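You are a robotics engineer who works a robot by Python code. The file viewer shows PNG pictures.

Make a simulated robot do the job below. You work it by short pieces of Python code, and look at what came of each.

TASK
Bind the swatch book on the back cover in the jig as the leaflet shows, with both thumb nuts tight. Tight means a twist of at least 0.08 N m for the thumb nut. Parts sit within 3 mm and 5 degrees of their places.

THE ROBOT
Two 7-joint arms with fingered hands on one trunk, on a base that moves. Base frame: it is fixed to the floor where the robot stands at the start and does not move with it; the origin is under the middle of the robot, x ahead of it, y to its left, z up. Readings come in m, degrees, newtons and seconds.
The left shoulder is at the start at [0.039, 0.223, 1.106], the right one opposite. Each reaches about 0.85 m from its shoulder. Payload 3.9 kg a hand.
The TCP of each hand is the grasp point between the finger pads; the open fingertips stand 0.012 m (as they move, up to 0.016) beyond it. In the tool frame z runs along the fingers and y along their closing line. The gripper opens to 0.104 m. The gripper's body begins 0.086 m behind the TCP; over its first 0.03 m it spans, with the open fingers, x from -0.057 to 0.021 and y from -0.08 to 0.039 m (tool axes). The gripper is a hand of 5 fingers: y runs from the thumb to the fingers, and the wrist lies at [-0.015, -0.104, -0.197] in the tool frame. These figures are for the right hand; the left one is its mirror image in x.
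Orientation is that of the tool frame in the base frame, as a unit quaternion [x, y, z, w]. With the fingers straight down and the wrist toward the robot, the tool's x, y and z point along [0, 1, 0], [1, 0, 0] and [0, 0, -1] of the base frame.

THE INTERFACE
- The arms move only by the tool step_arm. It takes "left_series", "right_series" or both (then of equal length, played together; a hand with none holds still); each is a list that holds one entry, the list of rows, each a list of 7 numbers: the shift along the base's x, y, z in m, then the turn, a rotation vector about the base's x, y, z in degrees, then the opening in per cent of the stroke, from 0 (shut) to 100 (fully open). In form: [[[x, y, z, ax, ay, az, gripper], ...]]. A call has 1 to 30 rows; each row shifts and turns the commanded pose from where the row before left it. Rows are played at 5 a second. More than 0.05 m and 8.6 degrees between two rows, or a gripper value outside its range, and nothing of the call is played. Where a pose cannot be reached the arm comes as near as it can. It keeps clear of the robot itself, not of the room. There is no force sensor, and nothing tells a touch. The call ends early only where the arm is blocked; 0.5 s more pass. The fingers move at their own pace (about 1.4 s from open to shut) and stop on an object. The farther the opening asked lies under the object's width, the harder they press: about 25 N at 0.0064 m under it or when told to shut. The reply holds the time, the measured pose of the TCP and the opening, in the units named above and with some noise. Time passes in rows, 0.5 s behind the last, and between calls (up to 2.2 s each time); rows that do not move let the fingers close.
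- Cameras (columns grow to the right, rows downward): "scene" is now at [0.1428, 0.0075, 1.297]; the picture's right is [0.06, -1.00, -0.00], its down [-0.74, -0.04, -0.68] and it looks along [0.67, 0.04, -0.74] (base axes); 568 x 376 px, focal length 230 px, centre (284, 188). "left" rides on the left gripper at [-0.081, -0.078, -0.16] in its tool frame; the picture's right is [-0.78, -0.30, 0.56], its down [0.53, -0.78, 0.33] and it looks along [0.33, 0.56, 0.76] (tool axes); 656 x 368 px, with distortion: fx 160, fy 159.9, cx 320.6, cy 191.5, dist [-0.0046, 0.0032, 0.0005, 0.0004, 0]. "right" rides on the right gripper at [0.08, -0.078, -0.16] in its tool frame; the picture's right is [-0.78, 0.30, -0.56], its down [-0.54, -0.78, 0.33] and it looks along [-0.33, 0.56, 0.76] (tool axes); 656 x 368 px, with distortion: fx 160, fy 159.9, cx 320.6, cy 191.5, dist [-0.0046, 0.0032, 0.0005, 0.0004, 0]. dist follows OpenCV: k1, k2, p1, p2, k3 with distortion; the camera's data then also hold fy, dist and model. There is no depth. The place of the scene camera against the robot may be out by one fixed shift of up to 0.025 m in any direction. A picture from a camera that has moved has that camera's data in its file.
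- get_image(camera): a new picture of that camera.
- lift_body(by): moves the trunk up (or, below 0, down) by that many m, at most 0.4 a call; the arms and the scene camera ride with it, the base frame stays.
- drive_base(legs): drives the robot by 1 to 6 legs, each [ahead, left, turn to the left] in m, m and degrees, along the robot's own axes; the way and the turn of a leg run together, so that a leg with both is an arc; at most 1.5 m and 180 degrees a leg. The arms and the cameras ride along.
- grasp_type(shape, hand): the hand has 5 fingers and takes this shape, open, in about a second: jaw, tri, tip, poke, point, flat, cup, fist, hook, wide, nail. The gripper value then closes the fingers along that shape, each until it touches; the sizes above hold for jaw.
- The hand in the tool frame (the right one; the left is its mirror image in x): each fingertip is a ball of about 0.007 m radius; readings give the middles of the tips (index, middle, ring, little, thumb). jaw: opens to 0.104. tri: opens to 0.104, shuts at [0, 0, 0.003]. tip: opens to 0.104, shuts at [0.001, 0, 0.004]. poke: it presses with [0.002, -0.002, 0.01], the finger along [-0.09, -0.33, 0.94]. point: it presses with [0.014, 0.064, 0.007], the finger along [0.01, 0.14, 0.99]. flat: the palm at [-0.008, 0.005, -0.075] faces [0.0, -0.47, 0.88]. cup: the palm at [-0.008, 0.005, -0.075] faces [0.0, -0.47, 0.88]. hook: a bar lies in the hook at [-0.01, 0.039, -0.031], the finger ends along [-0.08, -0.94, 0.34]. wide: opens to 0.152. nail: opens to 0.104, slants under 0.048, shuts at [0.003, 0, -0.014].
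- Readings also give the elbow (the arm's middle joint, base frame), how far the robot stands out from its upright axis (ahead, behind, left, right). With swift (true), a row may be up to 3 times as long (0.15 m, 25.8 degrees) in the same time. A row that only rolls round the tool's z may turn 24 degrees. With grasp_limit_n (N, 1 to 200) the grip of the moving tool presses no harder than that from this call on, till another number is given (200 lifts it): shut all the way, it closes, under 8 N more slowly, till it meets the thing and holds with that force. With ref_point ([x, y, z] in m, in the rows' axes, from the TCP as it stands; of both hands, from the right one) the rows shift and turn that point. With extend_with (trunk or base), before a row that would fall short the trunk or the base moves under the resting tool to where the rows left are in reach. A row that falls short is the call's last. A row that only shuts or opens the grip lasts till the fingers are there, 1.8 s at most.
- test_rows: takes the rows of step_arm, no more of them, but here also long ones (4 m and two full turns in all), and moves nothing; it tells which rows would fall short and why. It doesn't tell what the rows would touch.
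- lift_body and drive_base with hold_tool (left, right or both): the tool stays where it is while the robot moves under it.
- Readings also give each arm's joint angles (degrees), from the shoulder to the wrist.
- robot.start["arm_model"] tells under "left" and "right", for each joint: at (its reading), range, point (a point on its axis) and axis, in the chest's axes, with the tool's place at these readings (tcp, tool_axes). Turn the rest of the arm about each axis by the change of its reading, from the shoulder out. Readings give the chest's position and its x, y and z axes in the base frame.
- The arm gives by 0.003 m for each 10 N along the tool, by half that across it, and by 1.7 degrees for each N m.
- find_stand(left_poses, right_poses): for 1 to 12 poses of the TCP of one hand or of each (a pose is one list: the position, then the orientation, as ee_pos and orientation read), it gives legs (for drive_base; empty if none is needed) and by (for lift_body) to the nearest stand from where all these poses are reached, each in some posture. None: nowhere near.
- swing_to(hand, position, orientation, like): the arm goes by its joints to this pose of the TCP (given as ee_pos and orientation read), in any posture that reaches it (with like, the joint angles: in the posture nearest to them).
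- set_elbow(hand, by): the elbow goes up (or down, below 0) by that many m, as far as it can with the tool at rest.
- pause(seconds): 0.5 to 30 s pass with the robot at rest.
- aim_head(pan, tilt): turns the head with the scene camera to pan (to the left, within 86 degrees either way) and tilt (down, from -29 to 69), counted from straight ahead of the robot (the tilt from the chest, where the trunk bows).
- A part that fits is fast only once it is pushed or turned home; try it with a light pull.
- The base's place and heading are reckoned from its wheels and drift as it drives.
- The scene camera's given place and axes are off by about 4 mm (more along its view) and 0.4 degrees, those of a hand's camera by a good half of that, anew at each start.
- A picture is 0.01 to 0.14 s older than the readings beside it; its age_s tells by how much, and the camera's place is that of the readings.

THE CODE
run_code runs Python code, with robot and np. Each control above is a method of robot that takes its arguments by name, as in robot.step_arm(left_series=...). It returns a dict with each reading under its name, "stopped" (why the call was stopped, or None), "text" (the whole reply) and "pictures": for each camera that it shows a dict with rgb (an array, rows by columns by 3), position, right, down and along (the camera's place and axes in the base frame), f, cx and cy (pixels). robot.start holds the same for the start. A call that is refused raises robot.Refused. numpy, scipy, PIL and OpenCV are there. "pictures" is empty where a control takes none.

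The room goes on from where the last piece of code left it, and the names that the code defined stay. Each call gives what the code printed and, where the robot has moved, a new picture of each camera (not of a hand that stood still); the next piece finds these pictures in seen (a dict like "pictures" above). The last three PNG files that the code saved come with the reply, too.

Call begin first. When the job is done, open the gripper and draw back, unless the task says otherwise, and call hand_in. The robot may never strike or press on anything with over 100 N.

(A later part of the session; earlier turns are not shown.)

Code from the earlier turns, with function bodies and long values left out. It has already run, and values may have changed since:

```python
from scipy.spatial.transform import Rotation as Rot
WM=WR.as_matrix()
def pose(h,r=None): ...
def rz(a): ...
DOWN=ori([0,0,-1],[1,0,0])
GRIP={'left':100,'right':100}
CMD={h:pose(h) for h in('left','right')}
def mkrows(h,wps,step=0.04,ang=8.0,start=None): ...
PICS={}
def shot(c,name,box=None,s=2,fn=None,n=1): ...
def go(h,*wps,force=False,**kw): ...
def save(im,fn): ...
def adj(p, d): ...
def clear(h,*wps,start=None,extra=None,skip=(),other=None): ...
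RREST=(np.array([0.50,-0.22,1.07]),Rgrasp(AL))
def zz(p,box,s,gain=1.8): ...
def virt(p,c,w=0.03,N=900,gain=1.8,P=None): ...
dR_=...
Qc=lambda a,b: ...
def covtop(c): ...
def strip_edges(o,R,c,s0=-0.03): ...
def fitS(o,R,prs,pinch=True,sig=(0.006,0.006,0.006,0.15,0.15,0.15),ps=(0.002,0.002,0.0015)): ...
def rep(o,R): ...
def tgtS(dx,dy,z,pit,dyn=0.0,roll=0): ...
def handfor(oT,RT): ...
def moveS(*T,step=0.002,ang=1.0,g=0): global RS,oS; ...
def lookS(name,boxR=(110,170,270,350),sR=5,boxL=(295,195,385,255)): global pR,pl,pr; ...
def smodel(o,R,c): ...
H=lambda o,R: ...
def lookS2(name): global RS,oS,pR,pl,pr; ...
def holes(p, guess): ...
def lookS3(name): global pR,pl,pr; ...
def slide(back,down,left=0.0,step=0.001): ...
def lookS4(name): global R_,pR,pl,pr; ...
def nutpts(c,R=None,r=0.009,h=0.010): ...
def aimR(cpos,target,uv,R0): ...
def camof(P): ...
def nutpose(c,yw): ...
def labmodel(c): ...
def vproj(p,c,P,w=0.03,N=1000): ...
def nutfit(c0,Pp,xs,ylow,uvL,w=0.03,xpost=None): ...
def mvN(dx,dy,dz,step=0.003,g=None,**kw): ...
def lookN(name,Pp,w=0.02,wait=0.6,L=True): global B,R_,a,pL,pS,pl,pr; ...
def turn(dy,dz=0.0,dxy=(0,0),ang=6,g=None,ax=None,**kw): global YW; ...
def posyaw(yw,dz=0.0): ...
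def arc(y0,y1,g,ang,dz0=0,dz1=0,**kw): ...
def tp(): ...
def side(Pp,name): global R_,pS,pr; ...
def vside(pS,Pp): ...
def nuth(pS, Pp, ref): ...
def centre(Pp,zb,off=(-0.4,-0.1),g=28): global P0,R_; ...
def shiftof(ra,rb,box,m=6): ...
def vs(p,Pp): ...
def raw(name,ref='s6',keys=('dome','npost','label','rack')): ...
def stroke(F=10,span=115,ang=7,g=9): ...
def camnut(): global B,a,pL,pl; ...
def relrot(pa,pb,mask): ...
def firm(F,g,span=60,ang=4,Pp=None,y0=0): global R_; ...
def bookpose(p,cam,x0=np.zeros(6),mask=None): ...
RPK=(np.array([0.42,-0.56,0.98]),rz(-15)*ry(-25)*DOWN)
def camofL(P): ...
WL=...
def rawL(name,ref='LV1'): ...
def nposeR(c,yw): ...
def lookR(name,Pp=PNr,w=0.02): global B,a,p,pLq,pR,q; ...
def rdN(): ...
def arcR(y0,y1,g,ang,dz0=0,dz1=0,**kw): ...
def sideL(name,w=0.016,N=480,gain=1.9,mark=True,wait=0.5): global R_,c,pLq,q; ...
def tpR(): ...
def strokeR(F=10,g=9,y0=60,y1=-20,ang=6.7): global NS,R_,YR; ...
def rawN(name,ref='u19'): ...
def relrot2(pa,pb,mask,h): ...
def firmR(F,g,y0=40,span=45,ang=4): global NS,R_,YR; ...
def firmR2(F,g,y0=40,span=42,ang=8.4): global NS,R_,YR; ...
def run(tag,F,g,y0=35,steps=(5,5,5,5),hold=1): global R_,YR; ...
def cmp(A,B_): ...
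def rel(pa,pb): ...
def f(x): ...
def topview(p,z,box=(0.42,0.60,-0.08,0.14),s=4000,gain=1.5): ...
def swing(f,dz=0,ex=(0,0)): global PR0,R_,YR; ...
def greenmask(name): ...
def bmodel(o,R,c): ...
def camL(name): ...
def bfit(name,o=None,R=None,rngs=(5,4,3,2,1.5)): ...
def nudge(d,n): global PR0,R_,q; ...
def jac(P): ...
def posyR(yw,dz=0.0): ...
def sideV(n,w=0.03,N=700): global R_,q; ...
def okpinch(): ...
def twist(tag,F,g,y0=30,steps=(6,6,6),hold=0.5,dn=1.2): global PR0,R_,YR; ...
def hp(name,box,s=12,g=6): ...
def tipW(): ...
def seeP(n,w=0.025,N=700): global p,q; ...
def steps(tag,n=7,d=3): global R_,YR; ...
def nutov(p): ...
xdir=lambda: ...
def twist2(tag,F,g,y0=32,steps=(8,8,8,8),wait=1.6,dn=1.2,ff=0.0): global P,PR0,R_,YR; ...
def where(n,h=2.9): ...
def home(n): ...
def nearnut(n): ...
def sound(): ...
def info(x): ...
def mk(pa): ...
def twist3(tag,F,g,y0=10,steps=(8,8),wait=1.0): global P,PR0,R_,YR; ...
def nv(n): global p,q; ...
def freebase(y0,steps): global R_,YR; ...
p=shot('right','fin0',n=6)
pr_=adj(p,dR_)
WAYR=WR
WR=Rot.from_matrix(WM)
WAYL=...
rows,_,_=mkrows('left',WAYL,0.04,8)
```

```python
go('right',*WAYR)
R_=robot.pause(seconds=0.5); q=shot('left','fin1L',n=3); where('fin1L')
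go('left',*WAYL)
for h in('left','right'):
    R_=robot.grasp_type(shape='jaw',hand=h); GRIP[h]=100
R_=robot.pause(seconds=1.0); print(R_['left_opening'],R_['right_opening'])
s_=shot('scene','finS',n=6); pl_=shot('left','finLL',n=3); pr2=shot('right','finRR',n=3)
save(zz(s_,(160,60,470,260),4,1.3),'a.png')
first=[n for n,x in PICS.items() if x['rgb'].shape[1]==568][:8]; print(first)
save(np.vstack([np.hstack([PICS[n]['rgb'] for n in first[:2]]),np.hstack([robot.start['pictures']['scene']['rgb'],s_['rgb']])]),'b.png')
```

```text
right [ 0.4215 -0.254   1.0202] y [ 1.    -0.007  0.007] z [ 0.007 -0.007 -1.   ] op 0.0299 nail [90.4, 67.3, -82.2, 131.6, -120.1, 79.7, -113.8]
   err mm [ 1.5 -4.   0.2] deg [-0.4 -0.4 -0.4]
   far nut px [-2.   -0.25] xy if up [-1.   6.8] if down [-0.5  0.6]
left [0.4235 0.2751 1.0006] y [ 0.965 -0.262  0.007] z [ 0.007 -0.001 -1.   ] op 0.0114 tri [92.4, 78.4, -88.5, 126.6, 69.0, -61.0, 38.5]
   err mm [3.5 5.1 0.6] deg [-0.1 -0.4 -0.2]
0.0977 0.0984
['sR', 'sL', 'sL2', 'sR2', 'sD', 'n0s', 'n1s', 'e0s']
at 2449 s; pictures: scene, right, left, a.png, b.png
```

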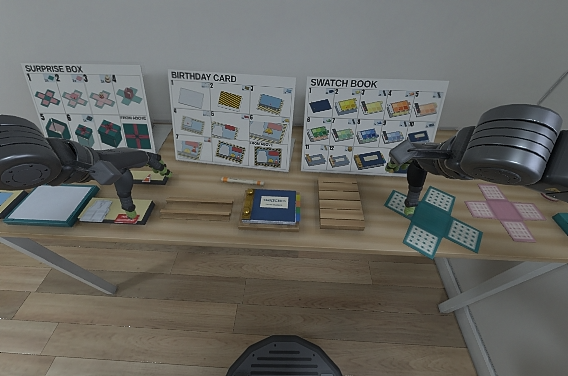

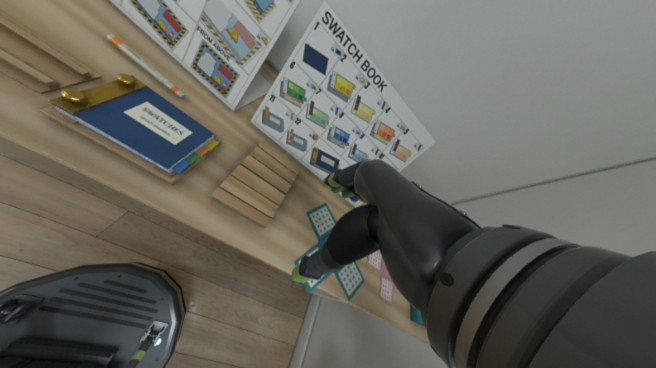

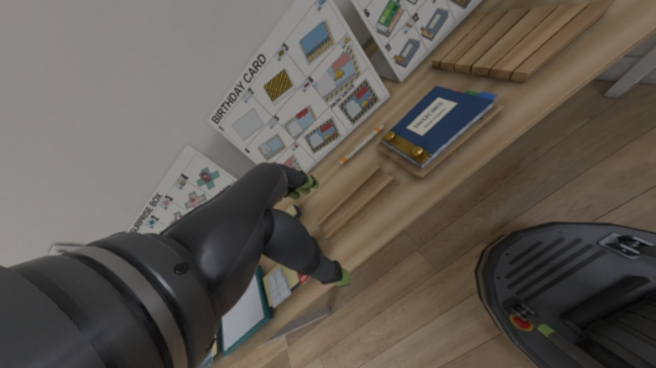

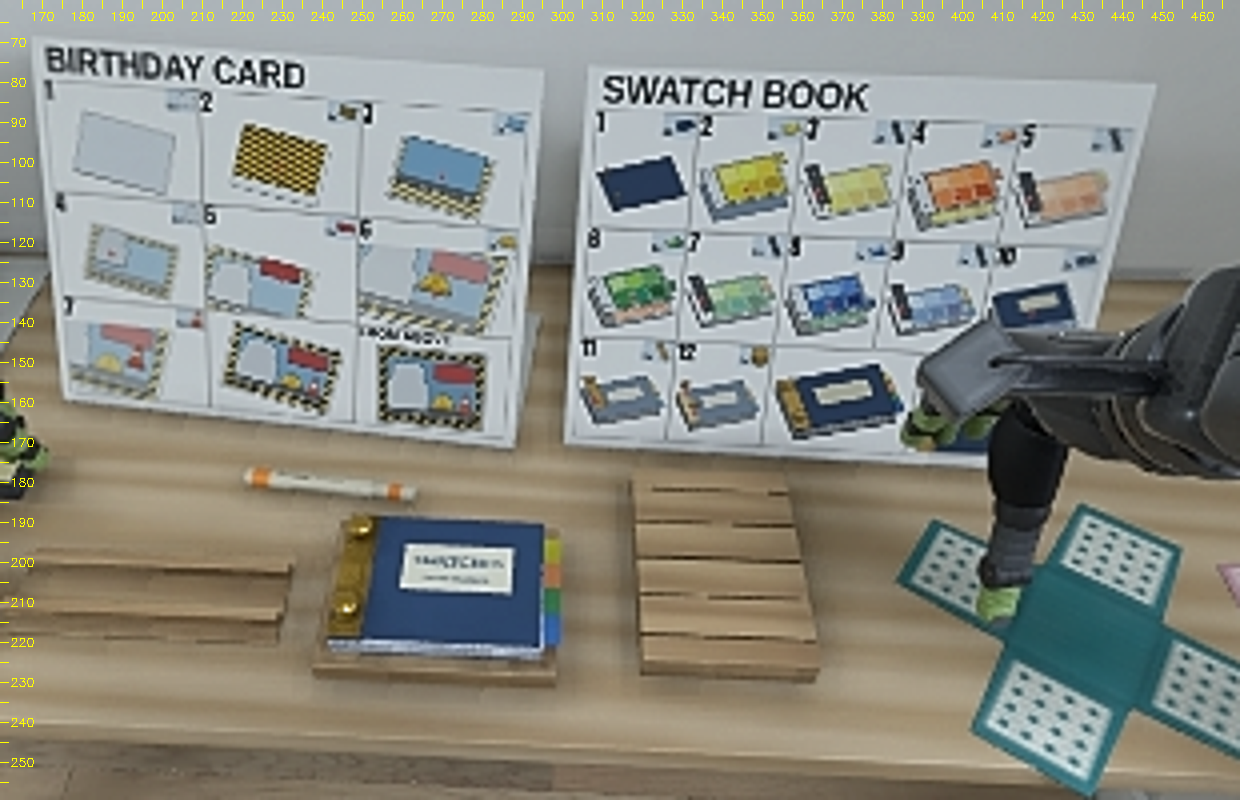

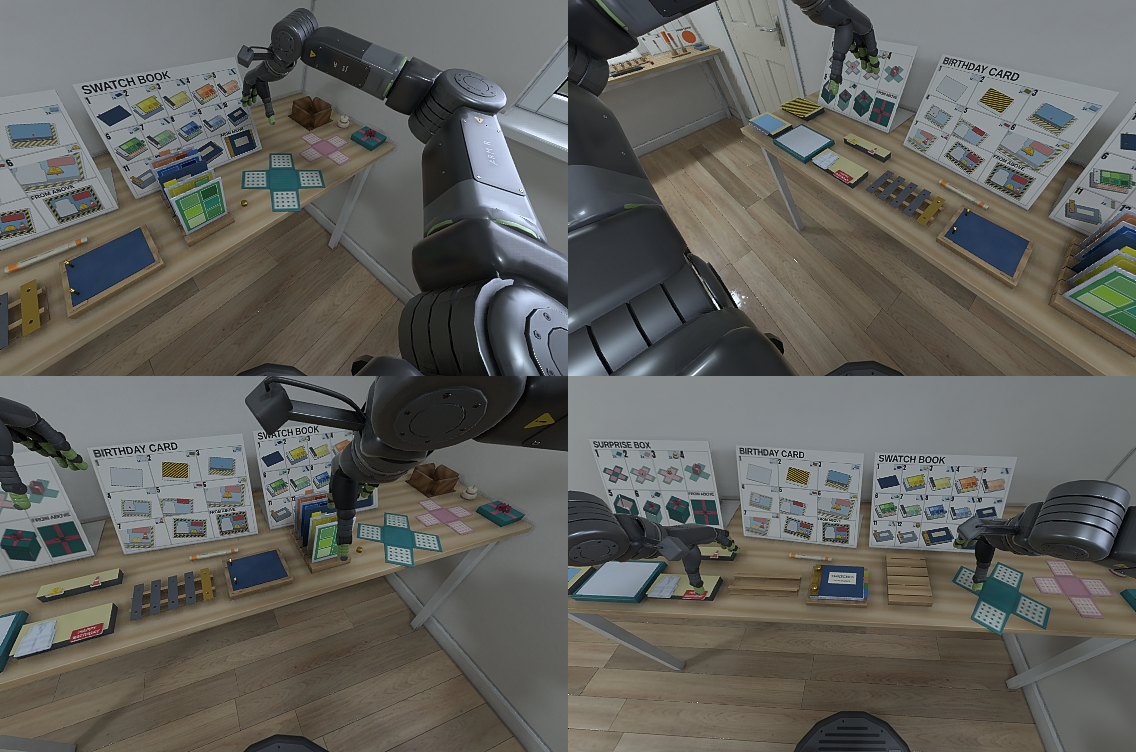

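```python
from PIL import Image
r = robot.get_image(camera="scene")
p = r["pictures"]["scene"]
im = Image.fromarray(np.asarray(p["rgb"]).astype(np.uint8))
im.resize((im.width*2, im.height*2), Image.LANCZOS).save("final_scene.png")
print(r["text"][:1500])
```

```text
taken
at 2451 s; pictures: final_scene.png
```

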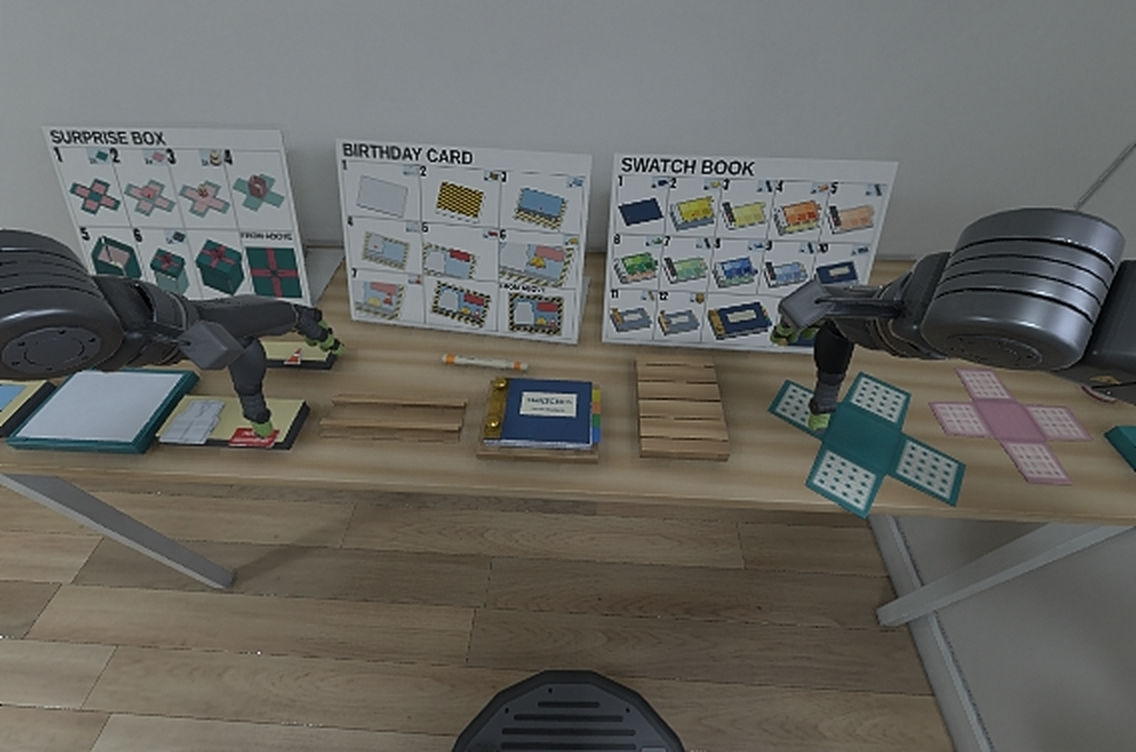

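Request:
hand_in()

```text
Handed in.
```

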